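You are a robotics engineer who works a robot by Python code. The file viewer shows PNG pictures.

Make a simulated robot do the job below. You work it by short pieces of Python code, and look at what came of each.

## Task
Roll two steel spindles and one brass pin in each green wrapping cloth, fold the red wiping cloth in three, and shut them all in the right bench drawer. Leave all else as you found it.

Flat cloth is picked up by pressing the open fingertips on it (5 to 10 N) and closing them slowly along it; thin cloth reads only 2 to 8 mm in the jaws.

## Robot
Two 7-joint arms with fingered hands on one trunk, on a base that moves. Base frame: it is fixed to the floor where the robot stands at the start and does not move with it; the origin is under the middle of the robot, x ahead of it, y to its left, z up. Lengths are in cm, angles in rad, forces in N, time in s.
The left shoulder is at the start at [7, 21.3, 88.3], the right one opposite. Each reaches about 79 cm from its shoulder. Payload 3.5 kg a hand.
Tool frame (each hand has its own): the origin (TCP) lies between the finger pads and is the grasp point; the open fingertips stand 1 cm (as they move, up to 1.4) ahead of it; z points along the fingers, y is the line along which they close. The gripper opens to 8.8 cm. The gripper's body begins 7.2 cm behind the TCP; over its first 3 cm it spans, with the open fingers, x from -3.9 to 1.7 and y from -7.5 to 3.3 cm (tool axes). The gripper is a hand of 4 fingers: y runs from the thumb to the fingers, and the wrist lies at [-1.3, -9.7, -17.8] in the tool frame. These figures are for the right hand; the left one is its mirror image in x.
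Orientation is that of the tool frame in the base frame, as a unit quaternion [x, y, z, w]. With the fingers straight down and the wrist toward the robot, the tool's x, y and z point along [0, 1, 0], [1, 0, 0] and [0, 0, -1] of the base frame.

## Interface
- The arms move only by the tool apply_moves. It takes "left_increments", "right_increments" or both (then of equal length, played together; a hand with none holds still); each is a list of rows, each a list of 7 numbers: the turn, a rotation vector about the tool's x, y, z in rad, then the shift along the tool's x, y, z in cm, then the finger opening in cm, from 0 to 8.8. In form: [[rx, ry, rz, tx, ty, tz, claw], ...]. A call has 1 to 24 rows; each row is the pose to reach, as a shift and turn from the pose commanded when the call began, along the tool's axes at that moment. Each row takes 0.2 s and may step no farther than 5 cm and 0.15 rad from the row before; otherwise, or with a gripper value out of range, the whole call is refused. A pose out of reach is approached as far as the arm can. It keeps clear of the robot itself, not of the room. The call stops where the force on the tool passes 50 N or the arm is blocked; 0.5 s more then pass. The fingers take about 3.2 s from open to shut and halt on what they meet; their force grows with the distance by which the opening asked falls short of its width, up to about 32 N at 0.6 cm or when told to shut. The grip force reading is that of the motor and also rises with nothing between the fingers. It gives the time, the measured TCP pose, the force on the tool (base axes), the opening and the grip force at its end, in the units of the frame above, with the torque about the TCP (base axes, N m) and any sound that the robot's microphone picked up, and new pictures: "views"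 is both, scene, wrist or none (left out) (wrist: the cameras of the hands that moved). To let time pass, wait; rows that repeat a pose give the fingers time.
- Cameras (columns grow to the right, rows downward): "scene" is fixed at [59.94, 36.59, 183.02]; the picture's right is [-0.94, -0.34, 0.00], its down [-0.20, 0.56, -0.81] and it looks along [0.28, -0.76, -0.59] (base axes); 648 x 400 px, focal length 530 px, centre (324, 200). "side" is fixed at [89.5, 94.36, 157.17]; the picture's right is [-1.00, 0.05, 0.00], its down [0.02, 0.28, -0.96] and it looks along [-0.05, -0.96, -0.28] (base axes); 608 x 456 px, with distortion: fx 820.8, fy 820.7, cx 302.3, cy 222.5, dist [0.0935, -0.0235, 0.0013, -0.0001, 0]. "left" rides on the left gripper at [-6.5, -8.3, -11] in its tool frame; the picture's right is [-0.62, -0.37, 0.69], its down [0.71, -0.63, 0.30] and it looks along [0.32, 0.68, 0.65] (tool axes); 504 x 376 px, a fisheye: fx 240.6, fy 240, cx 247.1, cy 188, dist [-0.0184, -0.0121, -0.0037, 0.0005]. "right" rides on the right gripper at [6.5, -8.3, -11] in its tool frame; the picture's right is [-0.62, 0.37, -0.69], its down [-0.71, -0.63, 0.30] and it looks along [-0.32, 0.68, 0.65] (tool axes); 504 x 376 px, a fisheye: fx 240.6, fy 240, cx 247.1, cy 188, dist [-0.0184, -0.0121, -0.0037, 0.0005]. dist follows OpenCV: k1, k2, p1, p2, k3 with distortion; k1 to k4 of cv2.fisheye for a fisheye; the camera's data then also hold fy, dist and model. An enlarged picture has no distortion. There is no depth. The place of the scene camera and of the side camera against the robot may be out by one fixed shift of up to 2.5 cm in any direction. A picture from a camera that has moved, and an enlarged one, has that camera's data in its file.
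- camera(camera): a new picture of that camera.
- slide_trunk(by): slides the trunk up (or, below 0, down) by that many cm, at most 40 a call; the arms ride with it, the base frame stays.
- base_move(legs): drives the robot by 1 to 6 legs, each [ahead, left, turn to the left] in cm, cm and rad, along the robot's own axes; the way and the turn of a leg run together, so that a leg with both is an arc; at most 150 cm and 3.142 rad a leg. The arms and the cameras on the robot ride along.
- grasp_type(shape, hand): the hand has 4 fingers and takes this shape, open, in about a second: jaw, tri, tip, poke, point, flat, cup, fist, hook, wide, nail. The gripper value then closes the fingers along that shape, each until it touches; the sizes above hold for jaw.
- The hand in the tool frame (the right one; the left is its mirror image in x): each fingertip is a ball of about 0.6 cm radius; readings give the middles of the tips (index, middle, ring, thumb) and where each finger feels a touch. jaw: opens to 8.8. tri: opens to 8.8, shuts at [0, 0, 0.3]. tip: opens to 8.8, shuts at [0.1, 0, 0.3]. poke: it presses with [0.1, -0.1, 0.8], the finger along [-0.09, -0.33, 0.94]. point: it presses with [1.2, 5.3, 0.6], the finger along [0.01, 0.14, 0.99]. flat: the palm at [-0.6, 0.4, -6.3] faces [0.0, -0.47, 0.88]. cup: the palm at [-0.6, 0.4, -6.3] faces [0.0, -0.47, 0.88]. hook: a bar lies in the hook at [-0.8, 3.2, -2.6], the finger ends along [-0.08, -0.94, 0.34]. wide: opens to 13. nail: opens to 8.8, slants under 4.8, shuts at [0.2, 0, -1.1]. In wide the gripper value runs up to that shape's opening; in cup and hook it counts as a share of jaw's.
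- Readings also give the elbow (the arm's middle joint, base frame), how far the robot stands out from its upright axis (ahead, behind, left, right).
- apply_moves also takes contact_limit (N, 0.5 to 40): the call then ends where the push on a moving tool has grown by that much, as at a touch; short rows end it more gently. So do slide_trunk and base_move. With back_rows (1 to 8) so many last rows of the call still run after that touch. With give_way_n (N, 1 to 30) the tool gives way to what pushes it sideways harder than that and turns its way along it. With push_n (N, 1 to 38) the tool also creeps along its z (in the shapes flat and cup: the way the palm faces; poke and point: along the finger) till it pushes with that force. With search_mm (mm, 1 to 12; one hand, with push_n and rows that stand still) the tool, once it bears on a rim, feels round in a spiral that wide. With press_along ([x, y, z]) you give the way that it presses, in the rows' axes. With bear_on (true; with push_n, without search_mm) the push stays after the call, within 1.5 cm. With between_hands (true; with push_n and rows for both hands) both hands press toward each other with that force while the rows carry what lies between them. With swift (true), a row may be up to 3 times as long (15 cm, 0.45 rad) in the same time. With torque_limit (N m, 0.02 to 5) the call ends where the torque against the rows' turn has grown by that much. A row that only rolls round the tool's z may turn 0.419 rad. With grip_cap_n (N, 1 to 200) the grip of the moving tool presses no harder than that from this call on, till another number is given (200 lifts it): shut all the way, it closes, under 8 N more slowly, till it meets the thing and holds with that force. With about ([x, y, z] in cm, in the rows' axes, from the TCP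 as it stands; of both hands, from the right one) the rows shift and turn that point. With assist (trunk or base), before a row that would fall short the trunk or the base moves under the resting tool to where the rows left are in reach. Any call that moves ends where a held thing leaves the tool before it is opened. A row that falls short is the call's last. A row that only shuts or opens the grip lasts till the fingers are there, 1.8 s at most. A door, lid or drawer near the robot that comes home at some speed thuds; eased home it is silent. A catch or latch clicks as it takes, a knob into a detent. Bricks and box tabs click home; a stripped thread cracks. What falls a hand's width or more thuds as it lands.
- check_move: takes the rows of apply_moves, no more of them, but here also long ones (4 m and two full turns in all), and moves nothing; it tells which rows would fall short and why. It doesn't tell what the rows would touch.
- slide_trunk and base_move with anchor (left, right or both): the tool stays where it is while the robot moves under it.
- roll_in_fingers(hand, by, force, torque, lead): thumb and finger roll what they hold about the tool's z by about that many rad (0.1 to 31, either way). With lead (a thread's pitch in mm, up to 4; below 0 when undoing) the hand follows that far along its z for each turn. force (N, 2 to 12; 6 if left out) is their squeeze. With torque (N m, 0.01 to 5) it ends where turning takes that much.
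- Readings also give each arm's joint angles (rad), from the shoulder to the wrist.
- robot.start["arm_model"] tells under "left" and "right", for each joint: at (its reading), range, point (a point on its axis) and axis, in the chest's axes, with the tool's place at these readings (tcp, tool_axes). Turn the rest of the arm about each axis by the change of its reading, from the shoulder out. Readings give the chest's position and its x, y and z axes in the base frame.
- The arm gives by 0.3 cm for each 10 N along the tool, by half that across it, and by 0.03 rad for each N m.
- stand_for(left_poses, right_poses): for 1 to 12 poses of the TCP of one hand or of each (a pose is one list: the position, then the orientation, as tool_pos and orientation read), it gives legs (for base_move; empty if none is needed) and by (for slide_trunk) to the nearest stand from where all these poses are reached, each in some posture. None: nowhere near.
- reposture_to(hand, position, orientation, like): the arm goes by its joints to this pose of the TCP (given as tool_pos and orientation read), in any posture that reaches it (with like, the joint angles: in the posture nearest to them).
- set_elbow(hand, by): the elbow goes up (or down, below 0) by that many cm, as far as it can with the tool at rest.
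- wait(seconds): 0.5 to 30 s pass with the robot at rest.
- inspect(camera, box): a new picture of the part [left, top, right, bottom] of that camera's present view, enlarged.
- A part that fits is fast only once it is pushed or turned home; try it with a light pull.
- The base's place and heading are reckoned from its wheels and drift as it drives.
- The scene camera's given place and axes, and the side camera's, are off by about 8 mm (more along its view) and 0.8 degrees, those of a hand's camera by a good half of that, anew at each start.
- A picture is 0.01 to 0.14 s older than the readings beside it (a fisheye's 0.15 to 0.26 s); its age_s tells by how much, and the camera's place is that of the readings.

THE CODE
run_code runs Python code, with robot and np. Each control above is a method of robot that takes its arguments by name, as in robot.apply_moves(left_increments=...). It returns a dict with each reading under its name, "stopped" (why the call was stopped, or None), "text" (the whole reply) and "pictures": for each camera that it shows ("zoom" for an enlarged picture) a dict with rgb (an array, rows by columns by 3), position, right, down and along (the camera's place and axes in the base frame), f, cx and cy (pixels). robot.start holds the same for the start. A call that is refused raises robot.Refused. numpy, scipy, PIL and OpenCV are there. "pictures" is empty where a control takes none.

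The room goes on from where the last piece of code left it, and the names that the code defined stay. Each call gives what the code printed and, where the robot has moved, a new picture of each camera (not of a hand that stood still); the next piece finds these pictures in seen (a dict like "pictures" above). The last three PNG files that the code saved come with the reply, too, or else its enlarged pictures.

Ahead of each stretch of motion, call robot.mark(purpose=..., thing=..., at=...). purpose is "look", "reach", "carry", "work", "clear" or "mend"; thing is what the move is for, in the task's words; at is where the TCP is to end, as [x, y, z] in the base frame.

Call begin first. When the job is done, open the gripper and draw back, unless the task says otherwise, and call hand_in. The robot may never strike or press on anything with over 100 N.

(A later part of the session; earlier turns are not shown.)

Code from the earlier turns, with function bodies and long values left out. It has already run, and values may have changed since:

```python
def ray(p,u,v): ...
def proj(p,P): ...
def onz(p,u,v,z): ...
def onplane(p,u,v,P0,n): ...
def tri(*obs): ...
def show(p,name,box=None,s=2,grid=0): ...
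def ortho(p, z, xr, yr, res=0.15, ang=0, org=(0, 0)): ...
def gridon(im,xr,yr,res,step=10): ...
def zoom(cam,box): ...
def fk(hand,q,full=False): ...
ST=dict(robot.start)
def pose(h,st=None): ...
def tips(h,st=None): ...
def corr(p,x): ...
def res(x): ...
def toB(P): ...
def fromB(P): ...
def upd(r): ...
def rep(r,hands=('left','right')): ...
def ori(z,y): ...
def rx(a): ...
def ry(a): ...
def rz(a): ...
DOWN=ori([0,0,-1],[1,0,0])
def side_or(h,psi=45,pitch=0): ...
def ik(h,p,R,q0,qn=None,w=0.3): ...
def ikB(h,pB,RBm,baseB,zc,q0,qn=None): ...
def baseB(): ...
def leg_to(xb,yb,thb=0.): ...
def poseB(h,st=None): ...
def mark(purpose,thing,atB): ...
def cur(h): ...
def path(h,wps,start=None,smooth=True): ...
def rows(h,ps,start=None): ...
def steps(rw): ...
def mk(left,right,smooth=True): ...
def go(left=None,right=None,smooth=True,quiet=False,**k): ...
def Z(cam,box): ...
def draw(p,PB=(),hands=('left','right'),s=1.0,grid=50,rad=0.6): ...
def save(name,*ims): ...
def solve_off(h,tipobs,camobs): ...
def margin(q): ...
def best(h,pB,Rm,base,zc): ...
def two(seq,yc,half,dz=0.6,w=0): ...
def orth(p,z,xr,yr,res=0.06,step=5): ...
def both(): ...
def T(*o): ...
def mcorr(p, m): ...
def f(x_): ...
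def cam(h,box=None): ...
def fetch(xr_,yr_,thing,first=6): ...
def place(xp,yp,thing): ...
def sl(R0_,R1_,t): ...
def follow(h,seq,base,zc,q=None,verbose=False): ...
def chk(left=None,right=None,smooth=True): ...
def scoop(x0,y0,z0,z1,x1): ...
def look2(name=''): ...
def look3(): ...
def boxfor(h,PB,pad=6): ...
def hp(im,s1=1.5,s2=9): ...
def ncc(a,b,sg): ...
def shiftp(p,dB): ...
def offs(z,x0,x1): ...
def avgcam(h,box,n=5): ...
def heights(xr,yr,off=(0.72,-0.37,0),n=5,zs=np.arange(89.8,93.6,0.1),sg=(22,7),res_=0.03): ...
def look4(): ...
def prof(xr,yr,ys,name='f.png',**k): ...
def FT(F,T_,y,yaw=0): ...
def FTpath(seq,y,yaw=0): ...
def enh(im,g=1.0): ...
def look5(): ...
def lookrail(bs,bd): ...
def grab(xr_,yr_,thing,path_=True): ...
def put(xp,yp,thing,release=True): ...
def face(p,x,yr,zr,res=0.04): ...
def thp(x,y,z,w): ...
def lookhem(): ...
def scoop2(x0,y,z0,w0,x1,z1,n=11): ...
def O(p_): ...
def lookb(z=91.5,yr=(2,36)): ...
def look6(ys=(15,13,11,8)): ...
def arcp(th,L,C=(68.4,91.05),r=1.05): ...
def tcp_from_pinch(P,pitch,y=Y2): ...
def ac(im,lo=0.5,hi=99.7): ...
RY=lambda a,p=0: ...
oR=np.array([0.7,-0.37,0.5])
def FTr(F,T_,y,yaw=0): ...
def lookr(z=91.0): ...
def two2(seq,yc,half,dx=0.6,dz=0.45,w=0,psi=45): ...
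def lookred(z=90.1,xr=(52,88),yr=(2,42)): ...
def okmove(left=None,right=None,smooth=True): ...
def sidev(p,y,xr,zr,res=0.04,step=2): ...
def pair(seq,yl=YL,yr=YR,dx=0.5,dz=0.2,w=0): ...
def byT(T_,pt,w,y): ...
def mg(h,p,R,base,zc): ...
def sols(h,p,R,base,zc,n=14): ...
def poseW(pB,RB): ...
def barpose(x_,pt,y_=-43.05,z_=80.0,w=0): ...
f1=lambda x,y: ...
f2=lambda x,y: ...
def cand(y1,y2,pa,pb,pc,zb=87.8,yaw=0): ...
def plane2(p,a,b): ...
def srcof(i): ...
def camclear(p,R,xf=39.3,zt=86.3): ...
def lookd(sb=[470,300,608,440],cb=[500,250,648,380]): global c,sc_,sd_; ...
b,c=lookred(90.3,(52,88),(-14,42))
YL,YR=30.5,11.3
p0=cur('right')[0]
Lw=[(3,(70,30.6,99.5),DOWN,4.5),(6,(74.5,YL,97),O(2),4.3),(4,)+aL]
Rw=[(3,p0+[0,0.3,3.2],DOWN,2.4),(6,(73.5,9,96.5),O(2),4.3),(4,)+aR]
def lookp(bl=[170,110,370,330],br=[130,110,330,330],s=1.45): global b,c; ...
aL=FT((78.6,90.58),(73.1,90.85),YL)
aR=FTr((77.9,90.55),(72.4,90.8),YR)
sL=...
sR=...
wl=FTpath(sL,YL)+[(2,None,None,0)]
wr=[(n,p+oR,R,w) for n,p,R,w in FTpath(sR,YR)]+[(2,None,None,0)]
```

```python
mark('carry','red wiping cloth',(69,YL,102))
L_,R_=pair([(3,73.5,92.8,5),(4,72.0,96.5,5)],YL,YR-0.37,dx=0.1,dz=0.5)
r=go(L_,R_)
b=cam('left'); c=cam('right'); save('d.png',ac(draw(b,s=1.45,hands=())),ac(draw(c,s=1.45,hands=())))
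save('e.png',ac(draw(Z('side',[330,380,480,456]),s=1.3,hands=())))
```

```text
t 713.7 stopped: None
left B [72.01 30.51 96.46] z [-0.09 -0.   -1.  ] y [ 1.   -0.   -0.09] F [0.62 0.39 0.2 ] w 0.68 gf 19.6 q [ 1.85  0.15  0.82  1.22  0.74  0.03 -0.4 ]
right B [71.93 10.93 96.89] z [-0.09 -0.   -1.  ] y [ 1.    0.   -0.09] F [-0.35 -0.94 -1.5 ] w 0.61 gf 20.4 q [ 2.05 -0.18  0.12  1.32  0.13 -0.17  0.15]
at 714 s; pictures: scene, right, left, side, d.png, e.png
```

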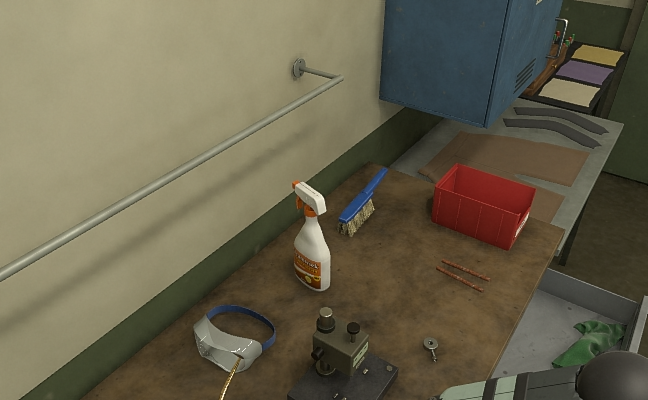

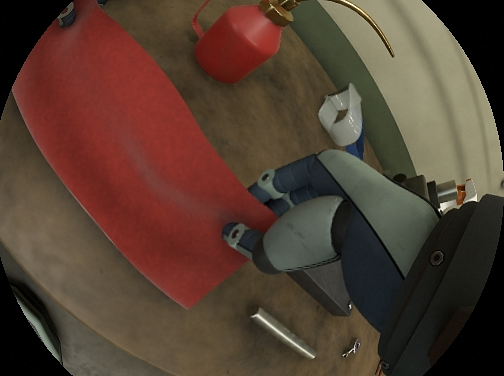

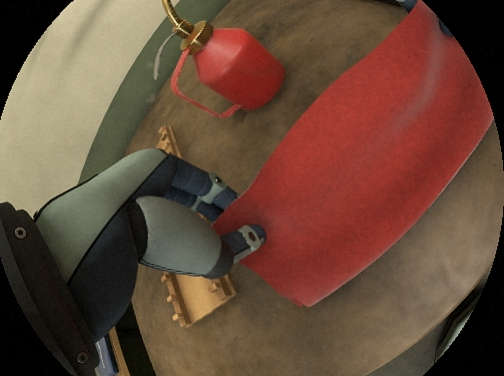

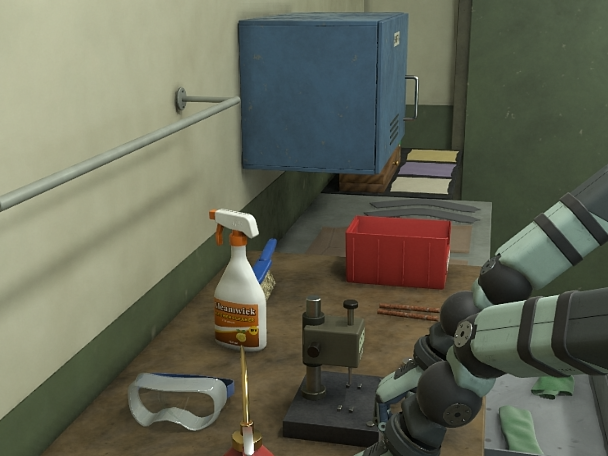

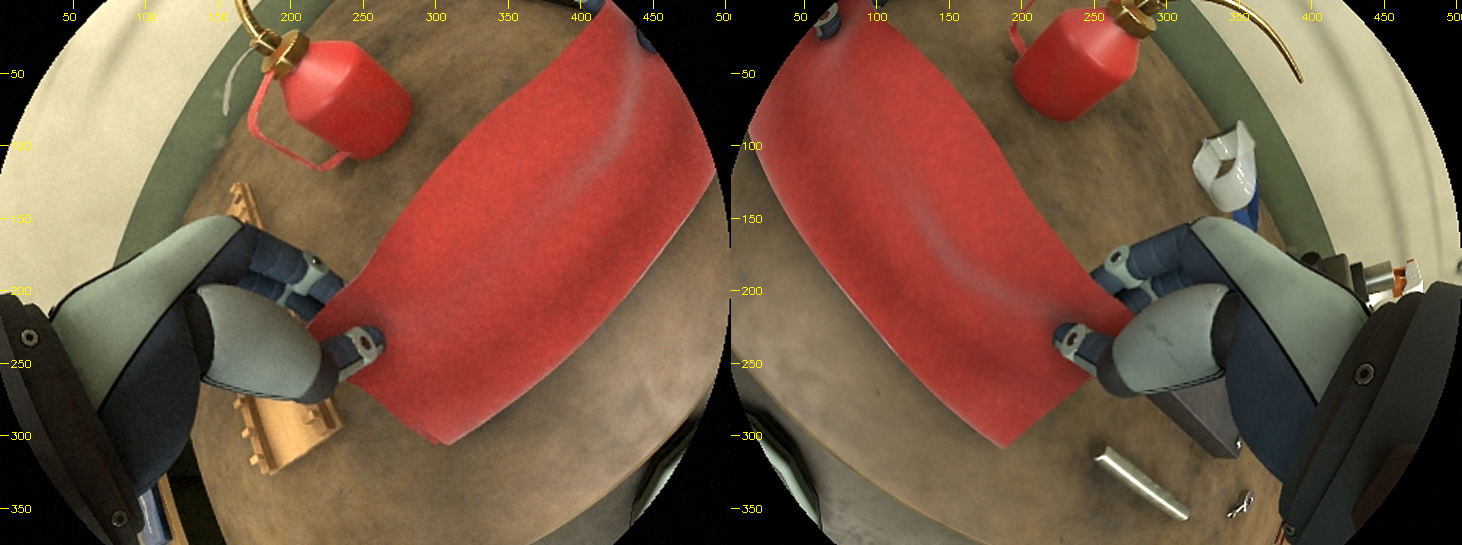

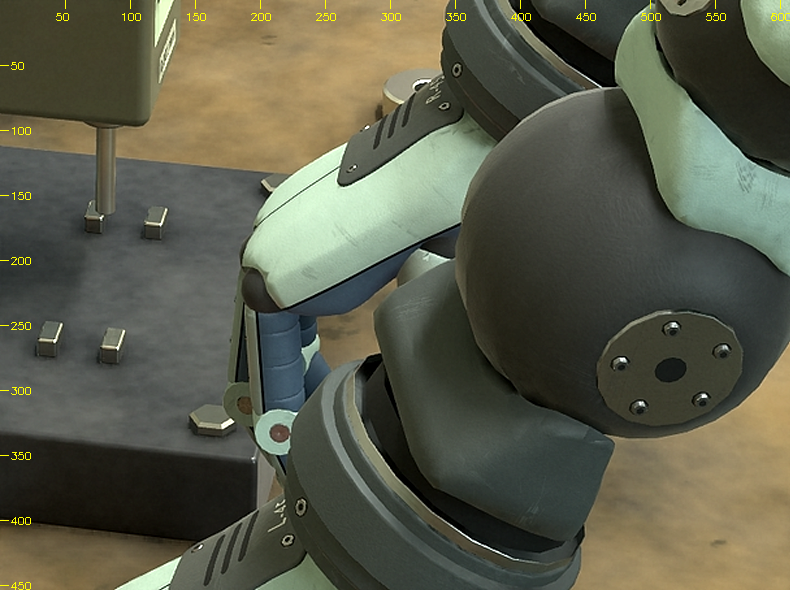

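```python
L_,R_=pair([(4,69.0,100.5,4),(5,60,103,3)],YL,YR-0.37,dx=0.1,dz=0.5)
mark('carry','red wiping cloth',(55,-23,103))
r=go(L_,R_)
if ST['left_grip_width']>0.4 and ST['right_grip_width']>0.4:
    r=upd(robot.base_move(legs=[leg_to(3,-32.3)])); rep(r); print(baseB())
b=cam('left'); c=cam('right'); save('d.png',ac(draw(b,s=1.45,hands=())),ac(draw(c,s=1.45,hands=())))
sd_=Z('side',[470,280,608,456]); sc_=Z('scene',[470,280,648,400])
save('e.png',ac(draw(sd_,s=1.3,hands=())),ac(draw(sc_,s=1.2,hands=())))
```

```text
t 716.7 stopped: None
left B [ 59.89  30.42 103.03] z [-0.05 -0.   -1.  ] y [ 1.   -0.   -0.05] F [0.82 0.03 0.3 ] w 0.68 gf 19.9 q [ 2.13  0.34  0.93  1.92  0.96  0.24 -0.05]
right B [ 60.05  10.92 103.45] z [-0.06 -0.   -1.  ] y [ 1.   -0.01 -0.06] F [-0.96 -1.01 -1.2 ] w 0.61 gf 19.9 q [ 2.48 -0.14  0.28  1.97  0.23  0.08  0.24]
t 720.2 stopped: None
left B [ 54.67 -22.12 102.98] z [-0.05 -0.   -1.  ] y [ 1.    0.01 -0.05] F [0.6 0.8 0.1] w 0.68 gf 20.6 q [ 2.13  0.33  0.93  1.92  0.96  0.25 -0.04]
right B [ 54.98 -41.62 103.51] z [-0.06 -0.01 -1.  ] y [ 1.    0.   -0.06] F [-0.74 -1.05 -1.  ] w 0.61 gf 20.2 q [ 2.48 -0.14  0.28  1.97  0.23  0.08  0.24]
[  3.37 -32.19   0.01]
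at 720 s; pictures: scene, right, left, side, d.png, e.png
```

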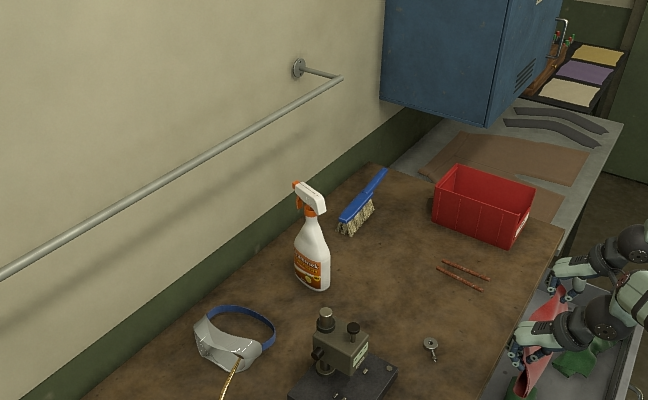

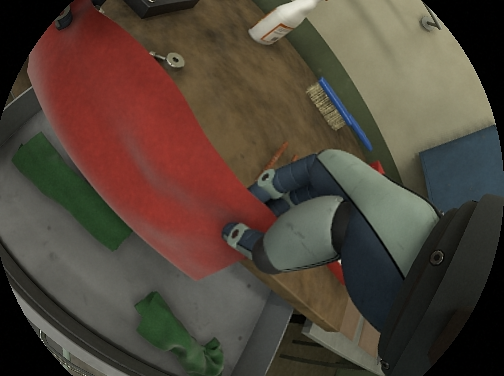

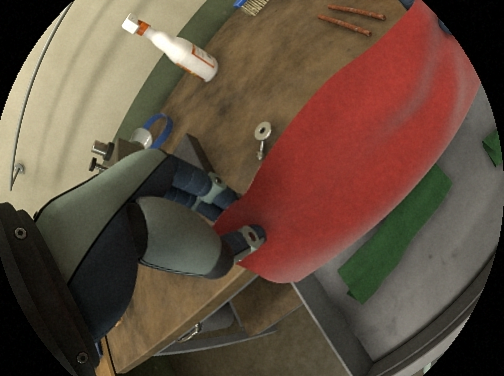

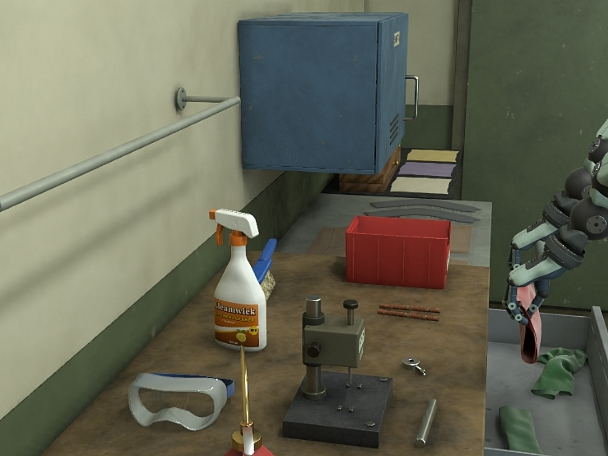

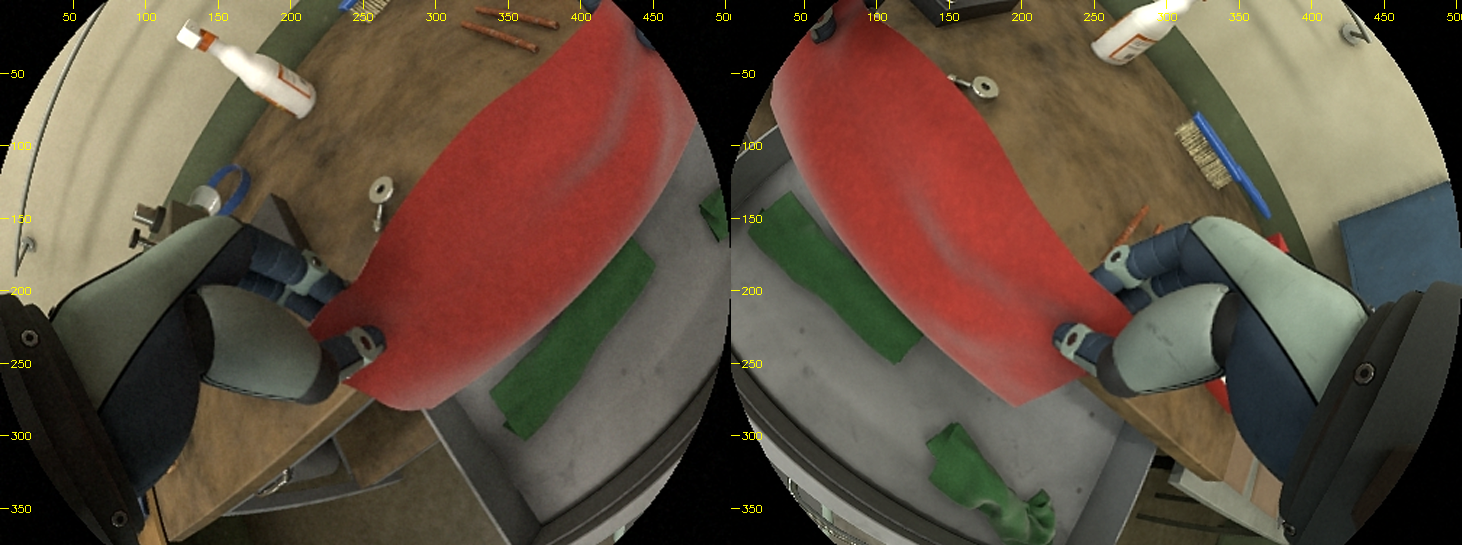

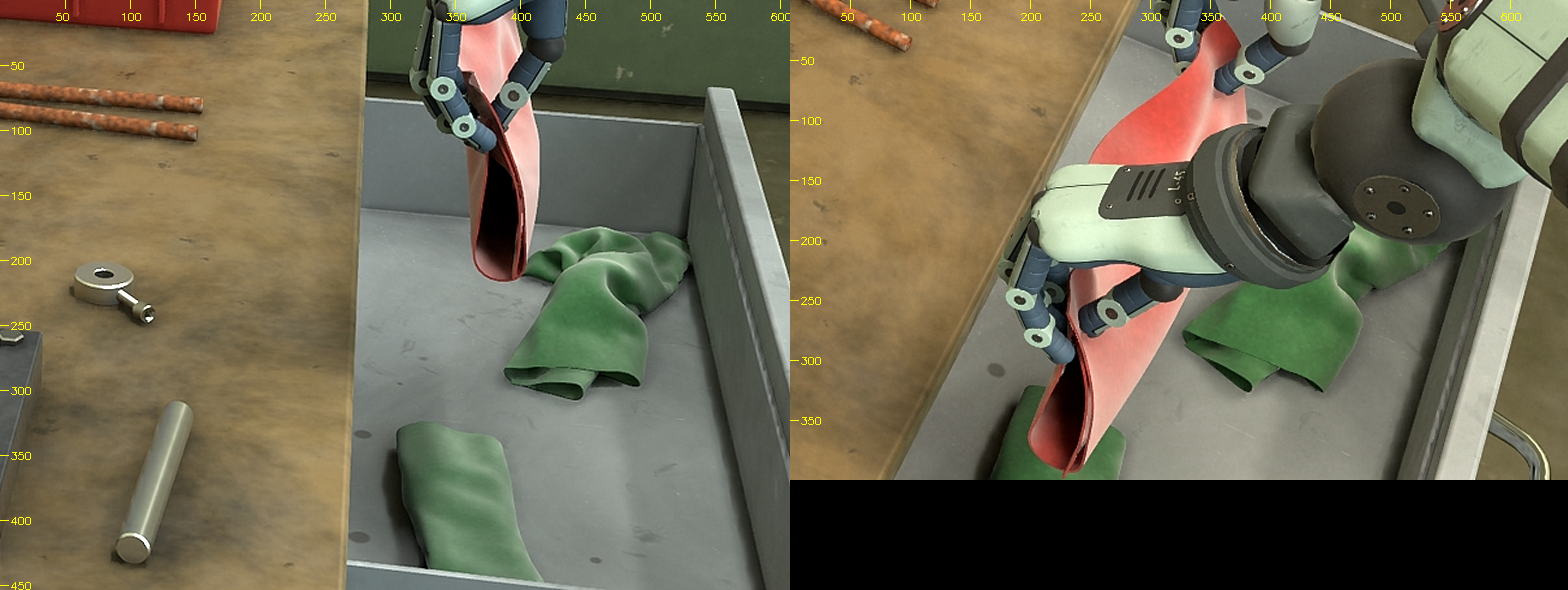

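```python
save('d.png',ac(orth(b,75.0,(32,62),(-54,-8),0.06,2)),ac(orth(c,75.3,(32,62),(-60,-14),0.06,2)))
save('e.png',ac(orth(b,85.8,(30,50),(-54,-8),0.06,2)),ac(orth(c,86.2,(30,50),(-60,-14),0.06,2)))
print('bottom L',toB(onplane(sd_,385,214,fromB([0,-19.7,0]),fromB([0,1,0]))),'pinch',toB(onplane(sd_,382,105,fromB([0,-21.5,0]),fromB([0,1,0]))))
```

```text
bottom L [ 53.44 -19.7   95.95] pinch [ 54.09 -21.5  102.89]
at 720 s; pictures: d.png, e.png
```

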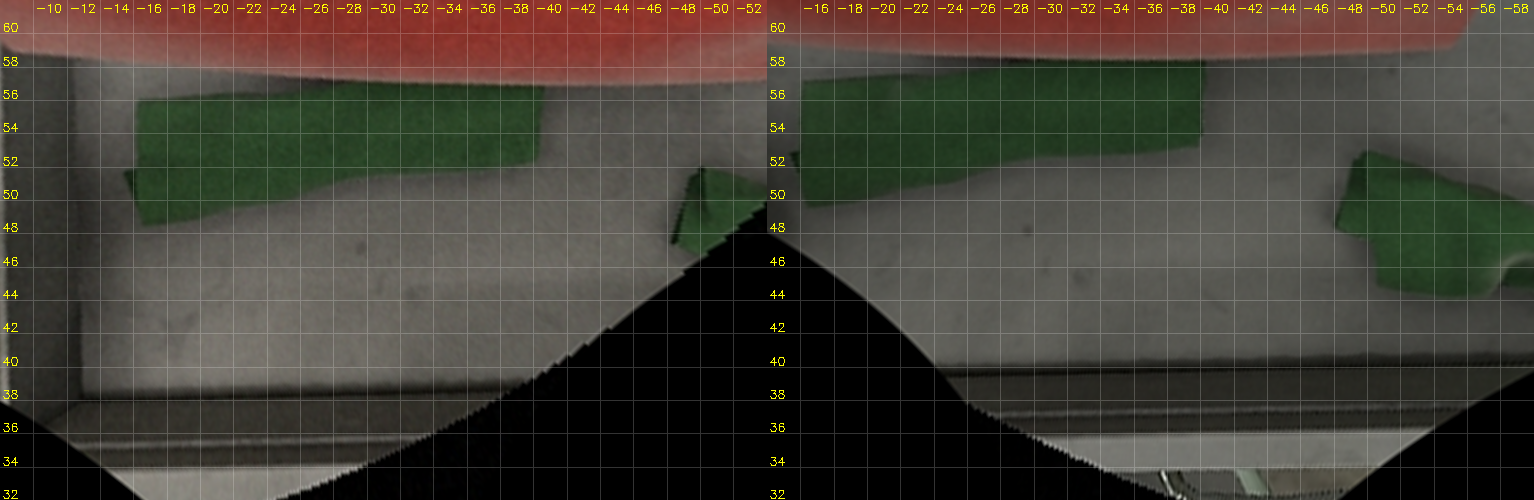

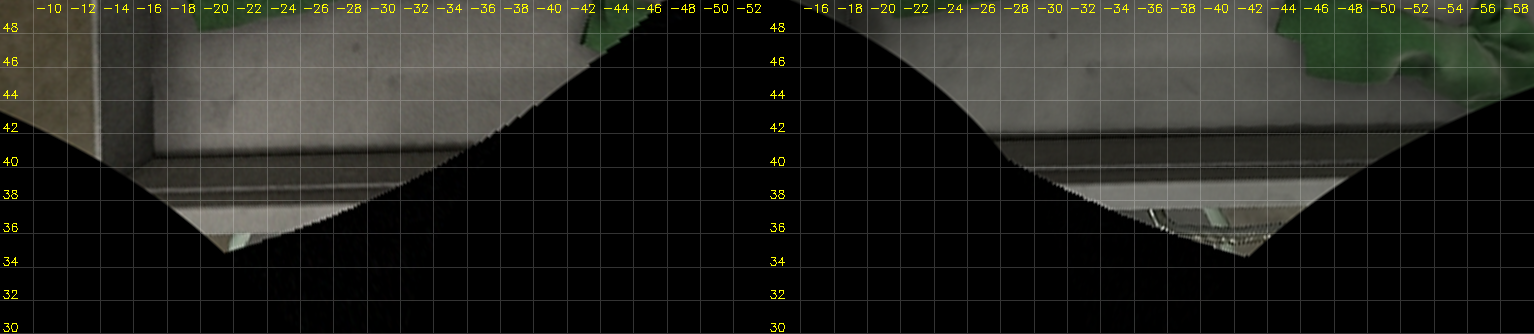

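```python
yl,yr=-22.4,-41.9
def pr2(seq,dx=1.7,dz=0.45,w=0): return pair(seq,yl,yr,dx=dx,dz=dz,w=w)
L_,R_=pair([(5,47.5,98,14)],yl,yr,dx=0.9,dz=0.45); L2,R2=pr2([(5,43.6,88,26),(3,43.0,83.6,28)])
L3,R3=pr2([(4,44.6,79.5,28),(4,45.9,76.4,20)])
mark('carry','red wiping cloth',(45.9,yl,76.4))
if okmove(L_+L2+L3,R_+R2+R3):
    r=go(L_+L2,R_+R2)
b=cam('left'); c=cam('right'); save('d.png',ac(draw(b,s=1.45,hands=())),ac(draw(c,s=1.45,hands=())))
sd_=Z('side',[500,340,608,456]); save('e.png',ac(draw(sd_,s=1.3,hands=())),sidev(sd_,-20,(34,58),(72,96),0.04))
```

```text
t 723.9 stopped: None
left B [ 43.11 -22.44  83.61] z [-0.46  0.   -0.89] y [ 0.89 -0.   -0.46] F [ 0.54 -0.05  0.1 ] w 0.68 gf 20.4 q [ 1.7   0.24  0.78  1.8   0.79  0.2  -0.09]
right B [ 44.74 -42.01  84.01] z [-0.47  0.   -0.88] y [ 0.88 -0.   -0.47] F [-0.79 -0.86 -1.4 ] w 0.61 gf 19.9 q [ 1.94 -0.16  0.21  1.81  0.17  0.03  0.22]
at 724 s; pictures: scene, right, left, side, d.png, e.png
```

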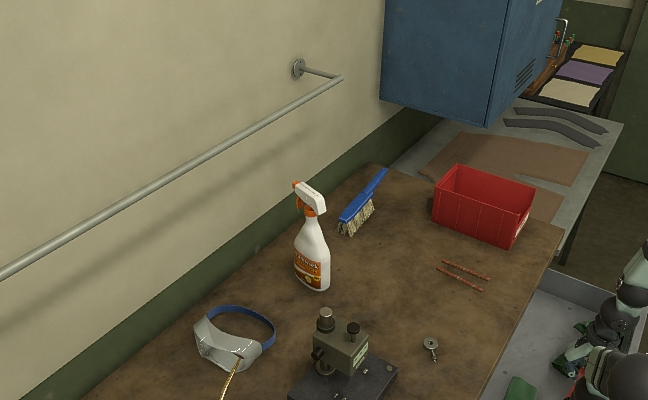

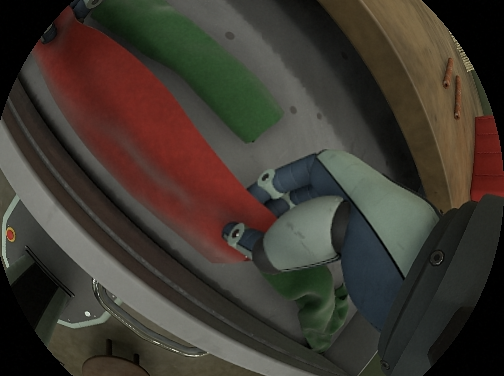

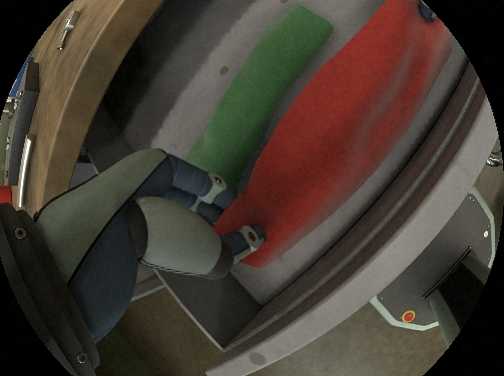

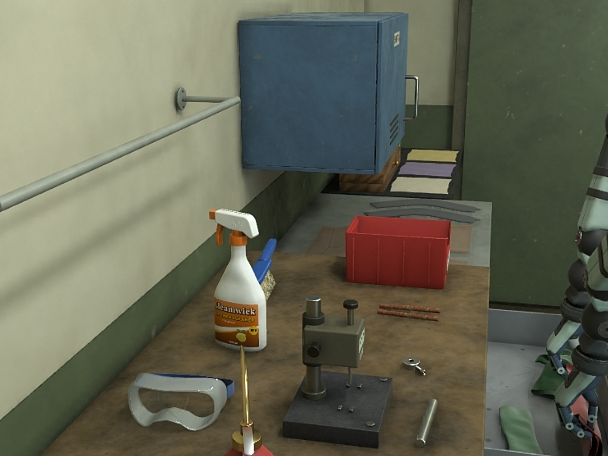

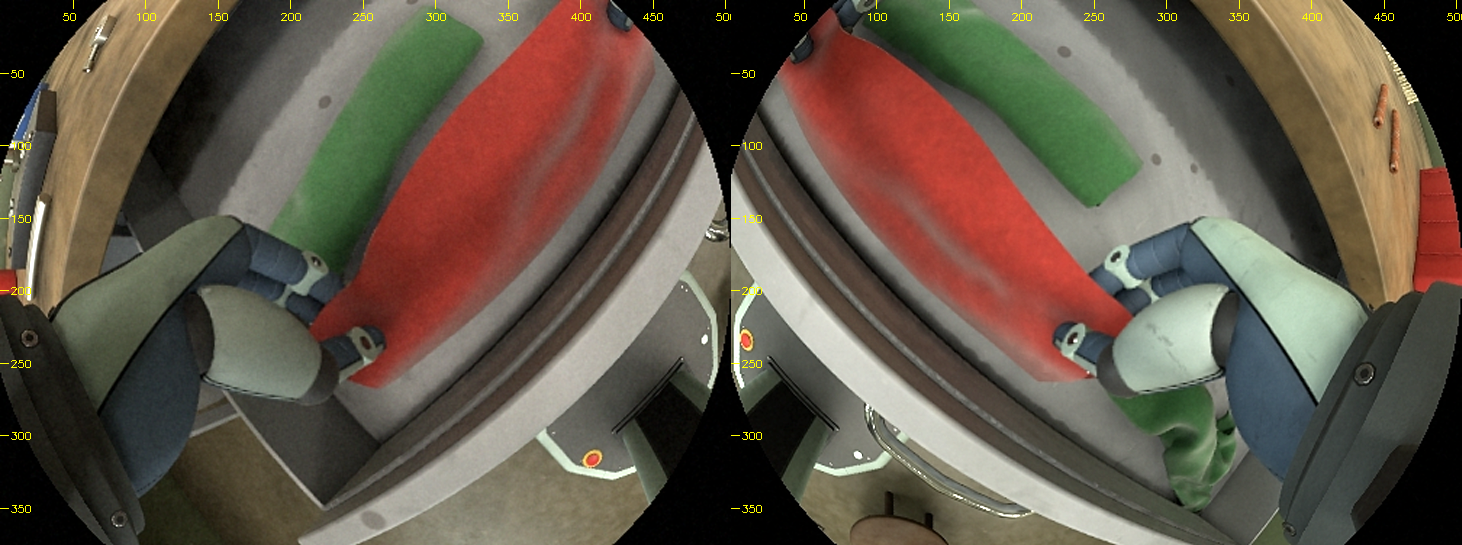

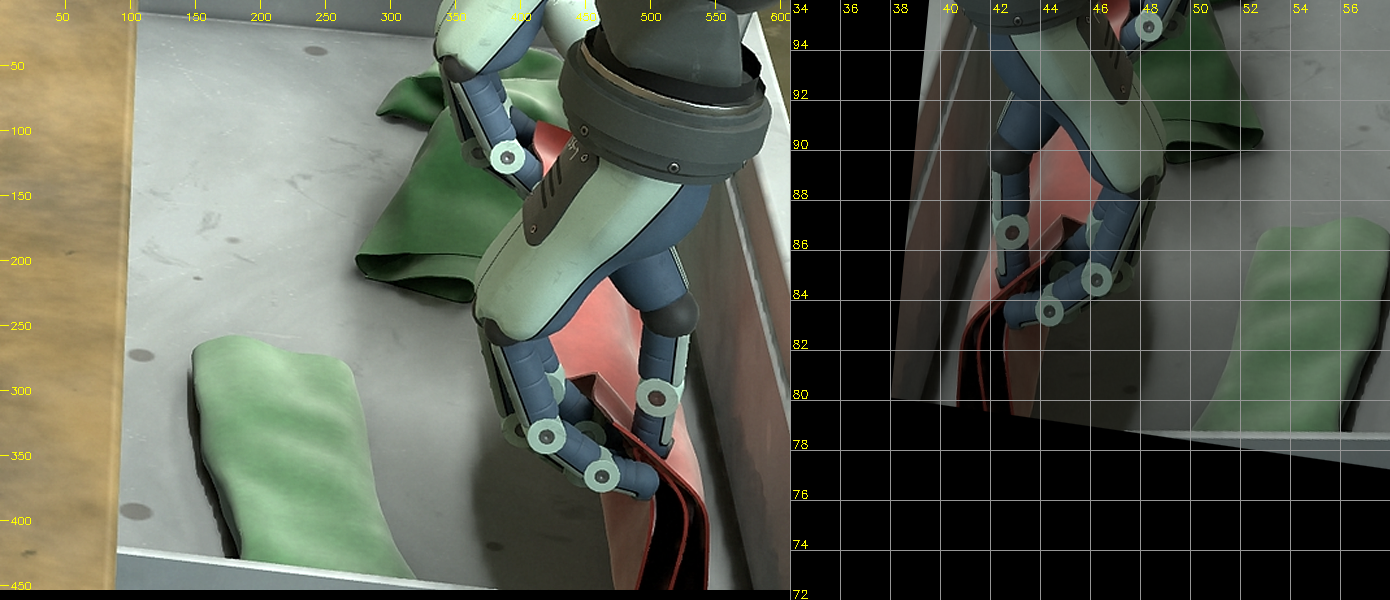

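```python
L_,R_=pr2([(3,41.6,82.1,30),(2,41.8,81.2,30),(2,42.7,80.3,30),(2,43.7,79.1,30)])
if okmove(L_,R_,False):
    r=go(L_,R_,smooth=False)
b=cam('left'); c=cam('right'); save('d.png',ac(draw(b,s=1.45,hands=())),ac(draw(c,s=1.45,hands=())))
sd_=Z('side',[500,340,608,456]); save('e.png',ac(draw(sd_,s=1.3,hands=())),ac(orth(b,75.6,(34,58),(-50,-14),0.05,2)))
```

```text
t 726.9 stopped: None
left B [ 43.66 -22.42  79.11] z [-0.5  -0.   -0.87] y [ 0.87  0.   -0.5 ] F [ 0.23  0.28 -0.1 ] w 0.68 gf 20.1 q [ 1.58  0.21  0.76  1.63  0.74  0.16 -0.17]
right B [ 45.49 -41.97  79.43] z [-0.5  -0.   -0.87] y [ 0.87 -0.   -0.5 ] F [-0.61 -1.12 -1.2 ] w 0.61 gf 19.8 q [ 1.79 -0.17  0.18  1.63  0.17 -0.03  0.19]
at 727 s; pictures: scene, right, left, side, d.png, e.png
```

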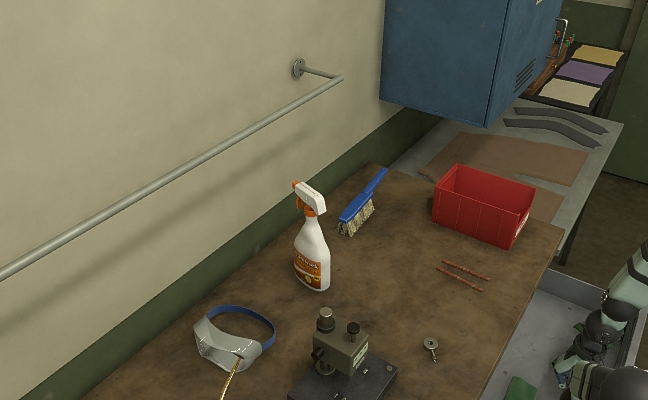

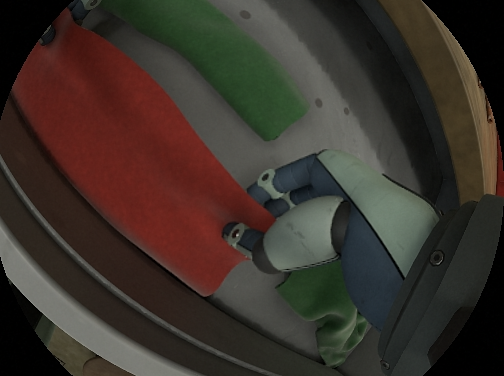

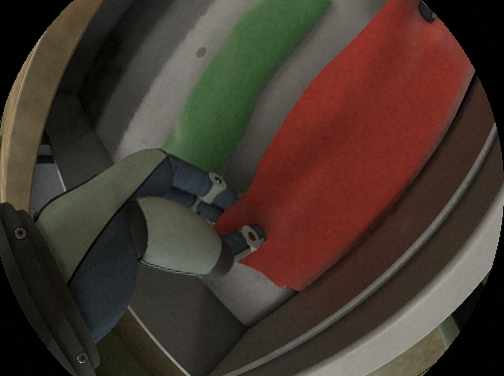

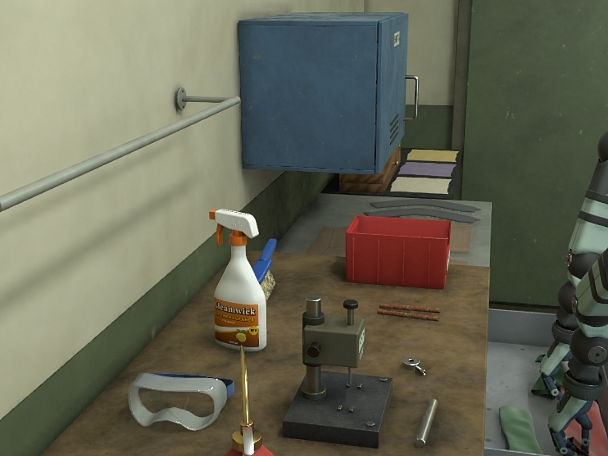

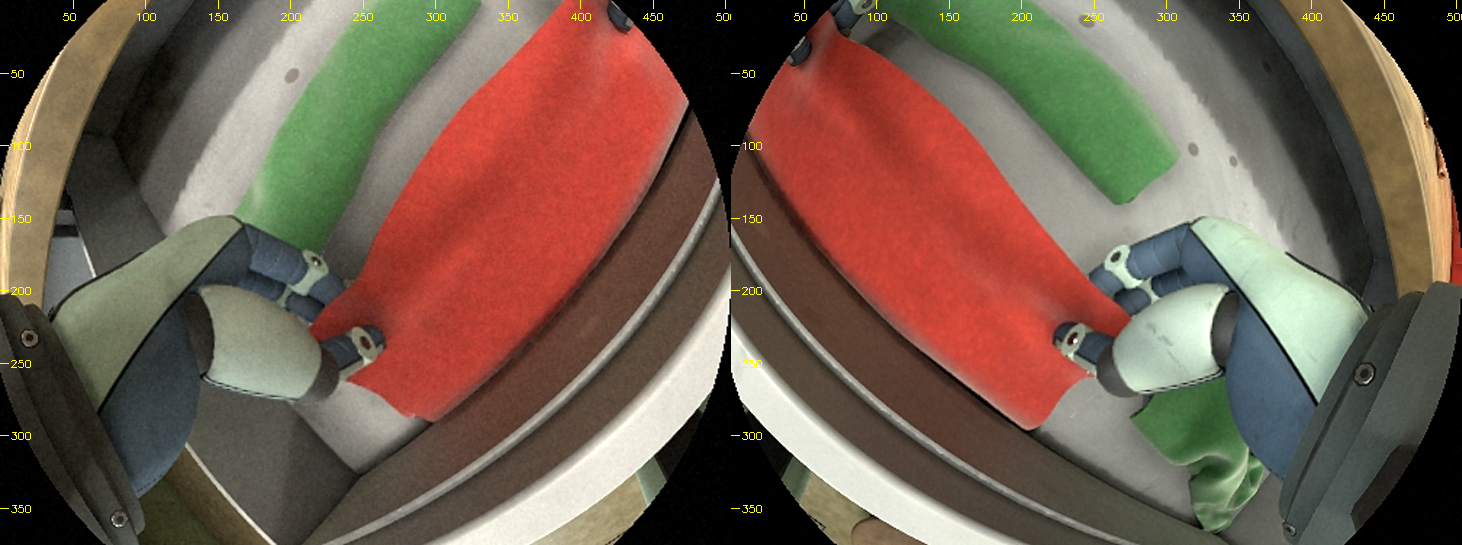

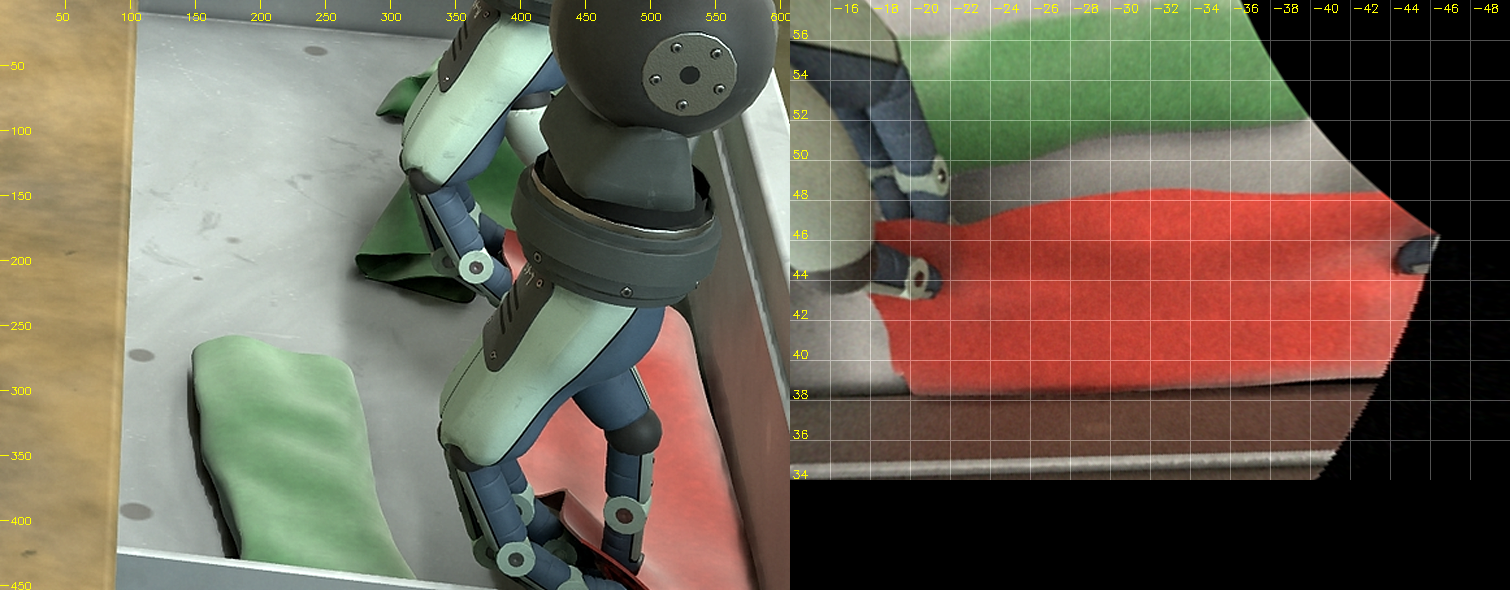

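```python
L_,R_=pr2([(3,45.0,77.8,27),(4,45.8,76.5,22)])
r=go(L_,R_,smooth=False,contact_limit=4)
b=cam('left'); c=cam('right'); save('d.png',ac(draw(b,s=1.45,hands=())),ac(draw(c,s=1.45,hands=())))
sd_=Z('side',[500,340,608,456]); save('e.png',ac(draw(sd_,s=1.3,hands=())),ac(orth(b,75.6,(34,58),(-50,-14),0.05,2)))
print(toB(tips('left')),toB(tips('right')))
```

```text
t 729.1 stopped: None
left B [ 45.86 -22.43  76.46] z [-0.38  0.   -0.93] y [ 0.93 -0.   -0.38] F [0.26 0.18 0.4 ] w 0.68 gf 20.1 q [ 1.51  0.18  0.71  1.58  0.65  0.32 -0.2 ]
right B [ 47.51 -41.87  77.  ] z [-0.38 -0.   -0.93] y [ 0.93 -0.   -0.38] F [-0.67 -0.92 -1.2 ] w 0.61 gf 19.9 q [ 1.71 -0.2   0.16  1.58  0.19  0.13  0.21]
[[ 46.66 -22.83  75.73]
 [ 46.64 -21.48  75.86]
 [ 46.35 -20.17  76.25]
 [ 45.73 -22.58  76.5 ]] [[ 48.35 -41.07  76.35]
 [ 48.27 -42.78  76.35]
 [ 47.93 -44.22  76.84]
 [ 47.39 -41.63  77.12]]
at 729 s; pictures: scene, right, left, side, d.png, e.png
```

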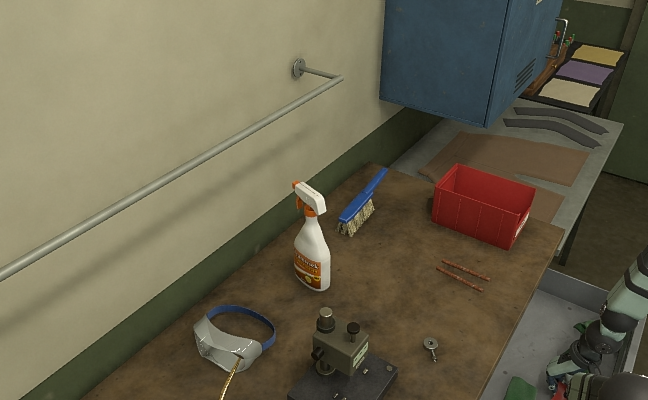

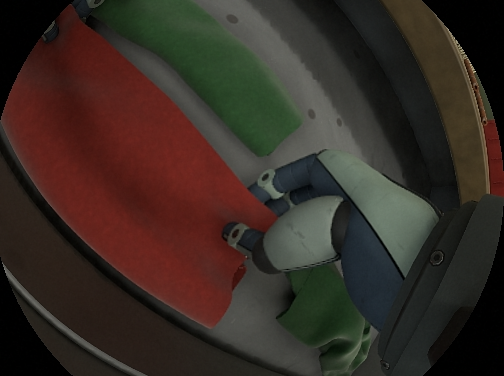

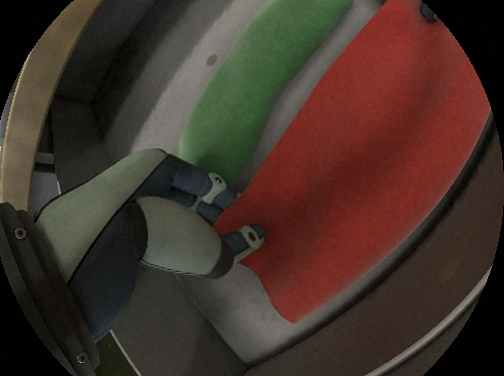

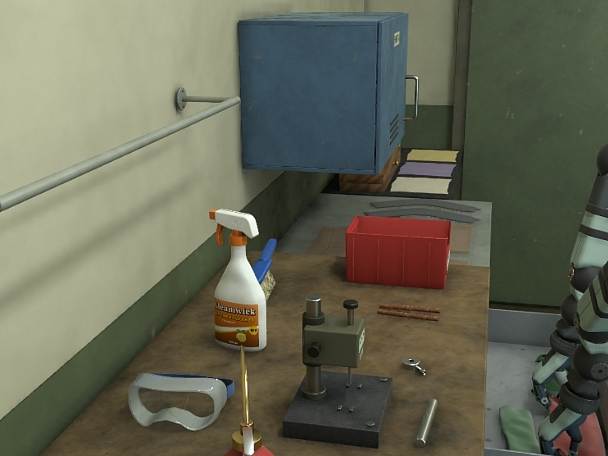

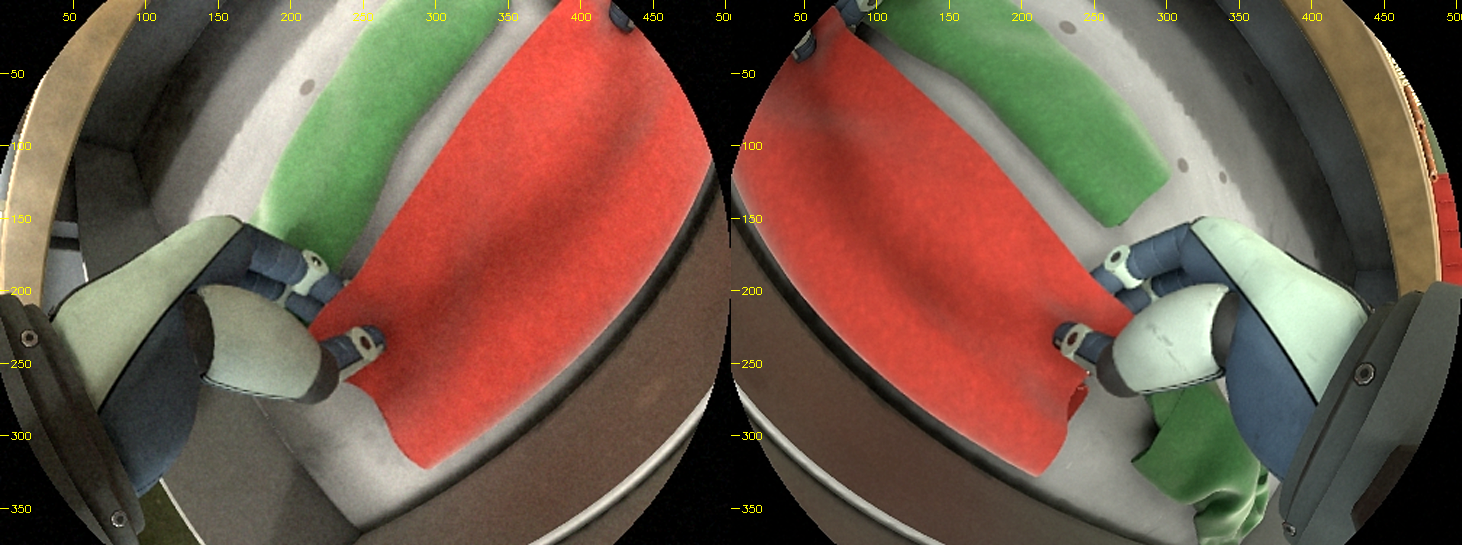

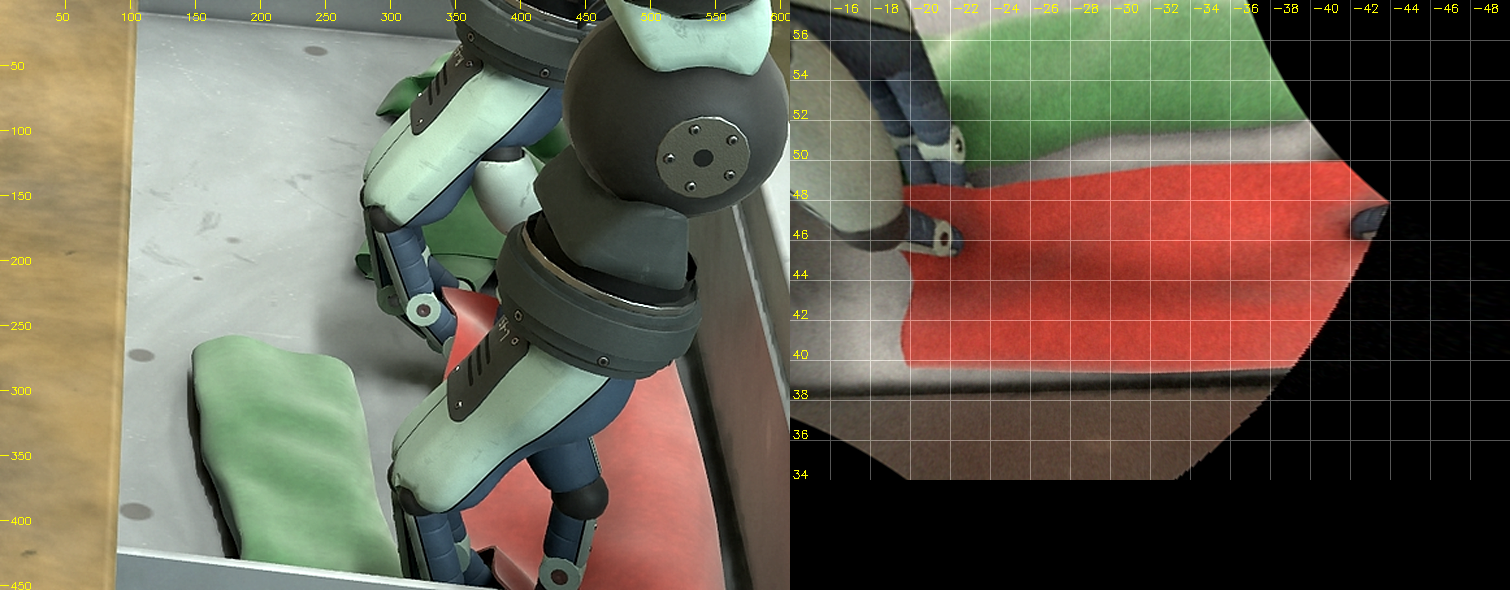

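```python
pl,Rl,_=cur('left'); pr,Rr,_=cur('right')
def rel(p,R,s):
    yv=R[:,1]; W=[(1,p-yv*0.32*w+np.array([0,0,0.04*w]),R,w+0.4) for w in (0.6,1.2,1.8,2.2)]
    q=W[-1][1]
    return W+[(1,q+[0.1,s*0.5,0.1],R,2.6),(4,q+[0.5,s*4.2,0.8],R,2.6),(4,q+[0.8,s*4.3,6.5],R,2.6)]
Lw=rel(pl,Rl,1); Rw=rel(pr,Rr,-1)
mark('clear','red wiping cloth',Lw[-1][1])
if okmove(Lw,Rw,False):
    r=go(Lw,Rw,smooth=False)
b=cam('left'); c=cam('right'); save('d.png',ac(draw(b,s=1.45,hands=())),ac(draw(c,s=1.45,hands=())))
sd_=Z('side',[500,340,608,456]); save('e.png',ac(draw(sd_,s=1.3,hands=())),ac(orth(b,75.6,(34,60),(-50,-14),0.05,2)))
save('f.png',ac(orth(c,76.0,(34,60),(-78,-24),0.05,2)))
```

```text
t 732.1 stopped: None
left B [ 45.94 -18.12  83.4 ] z [-0.38 -0.   -0.93] y [ 0.93 -0.   -0.38] F [-0.11  0.38 -0.1 ] w 2.38 gf 0.1 q [ 1.73  0.35  0.72  1.81  0.71  0.29 -0.21]
right B [ 47.55 -46.2   83.84] z [-0.38 -0.   -0.93] y [ 0.93 -0.   -0.38] F [-0.61 -1.12 -1.3 ] w 2.55 gf 0.1 q [ 1.94 -0.1   0.12  1.81  0.11  0.13  0.13]
at 732 s; pictures: scene, right, left, side, d.png, e.png, f.png
```

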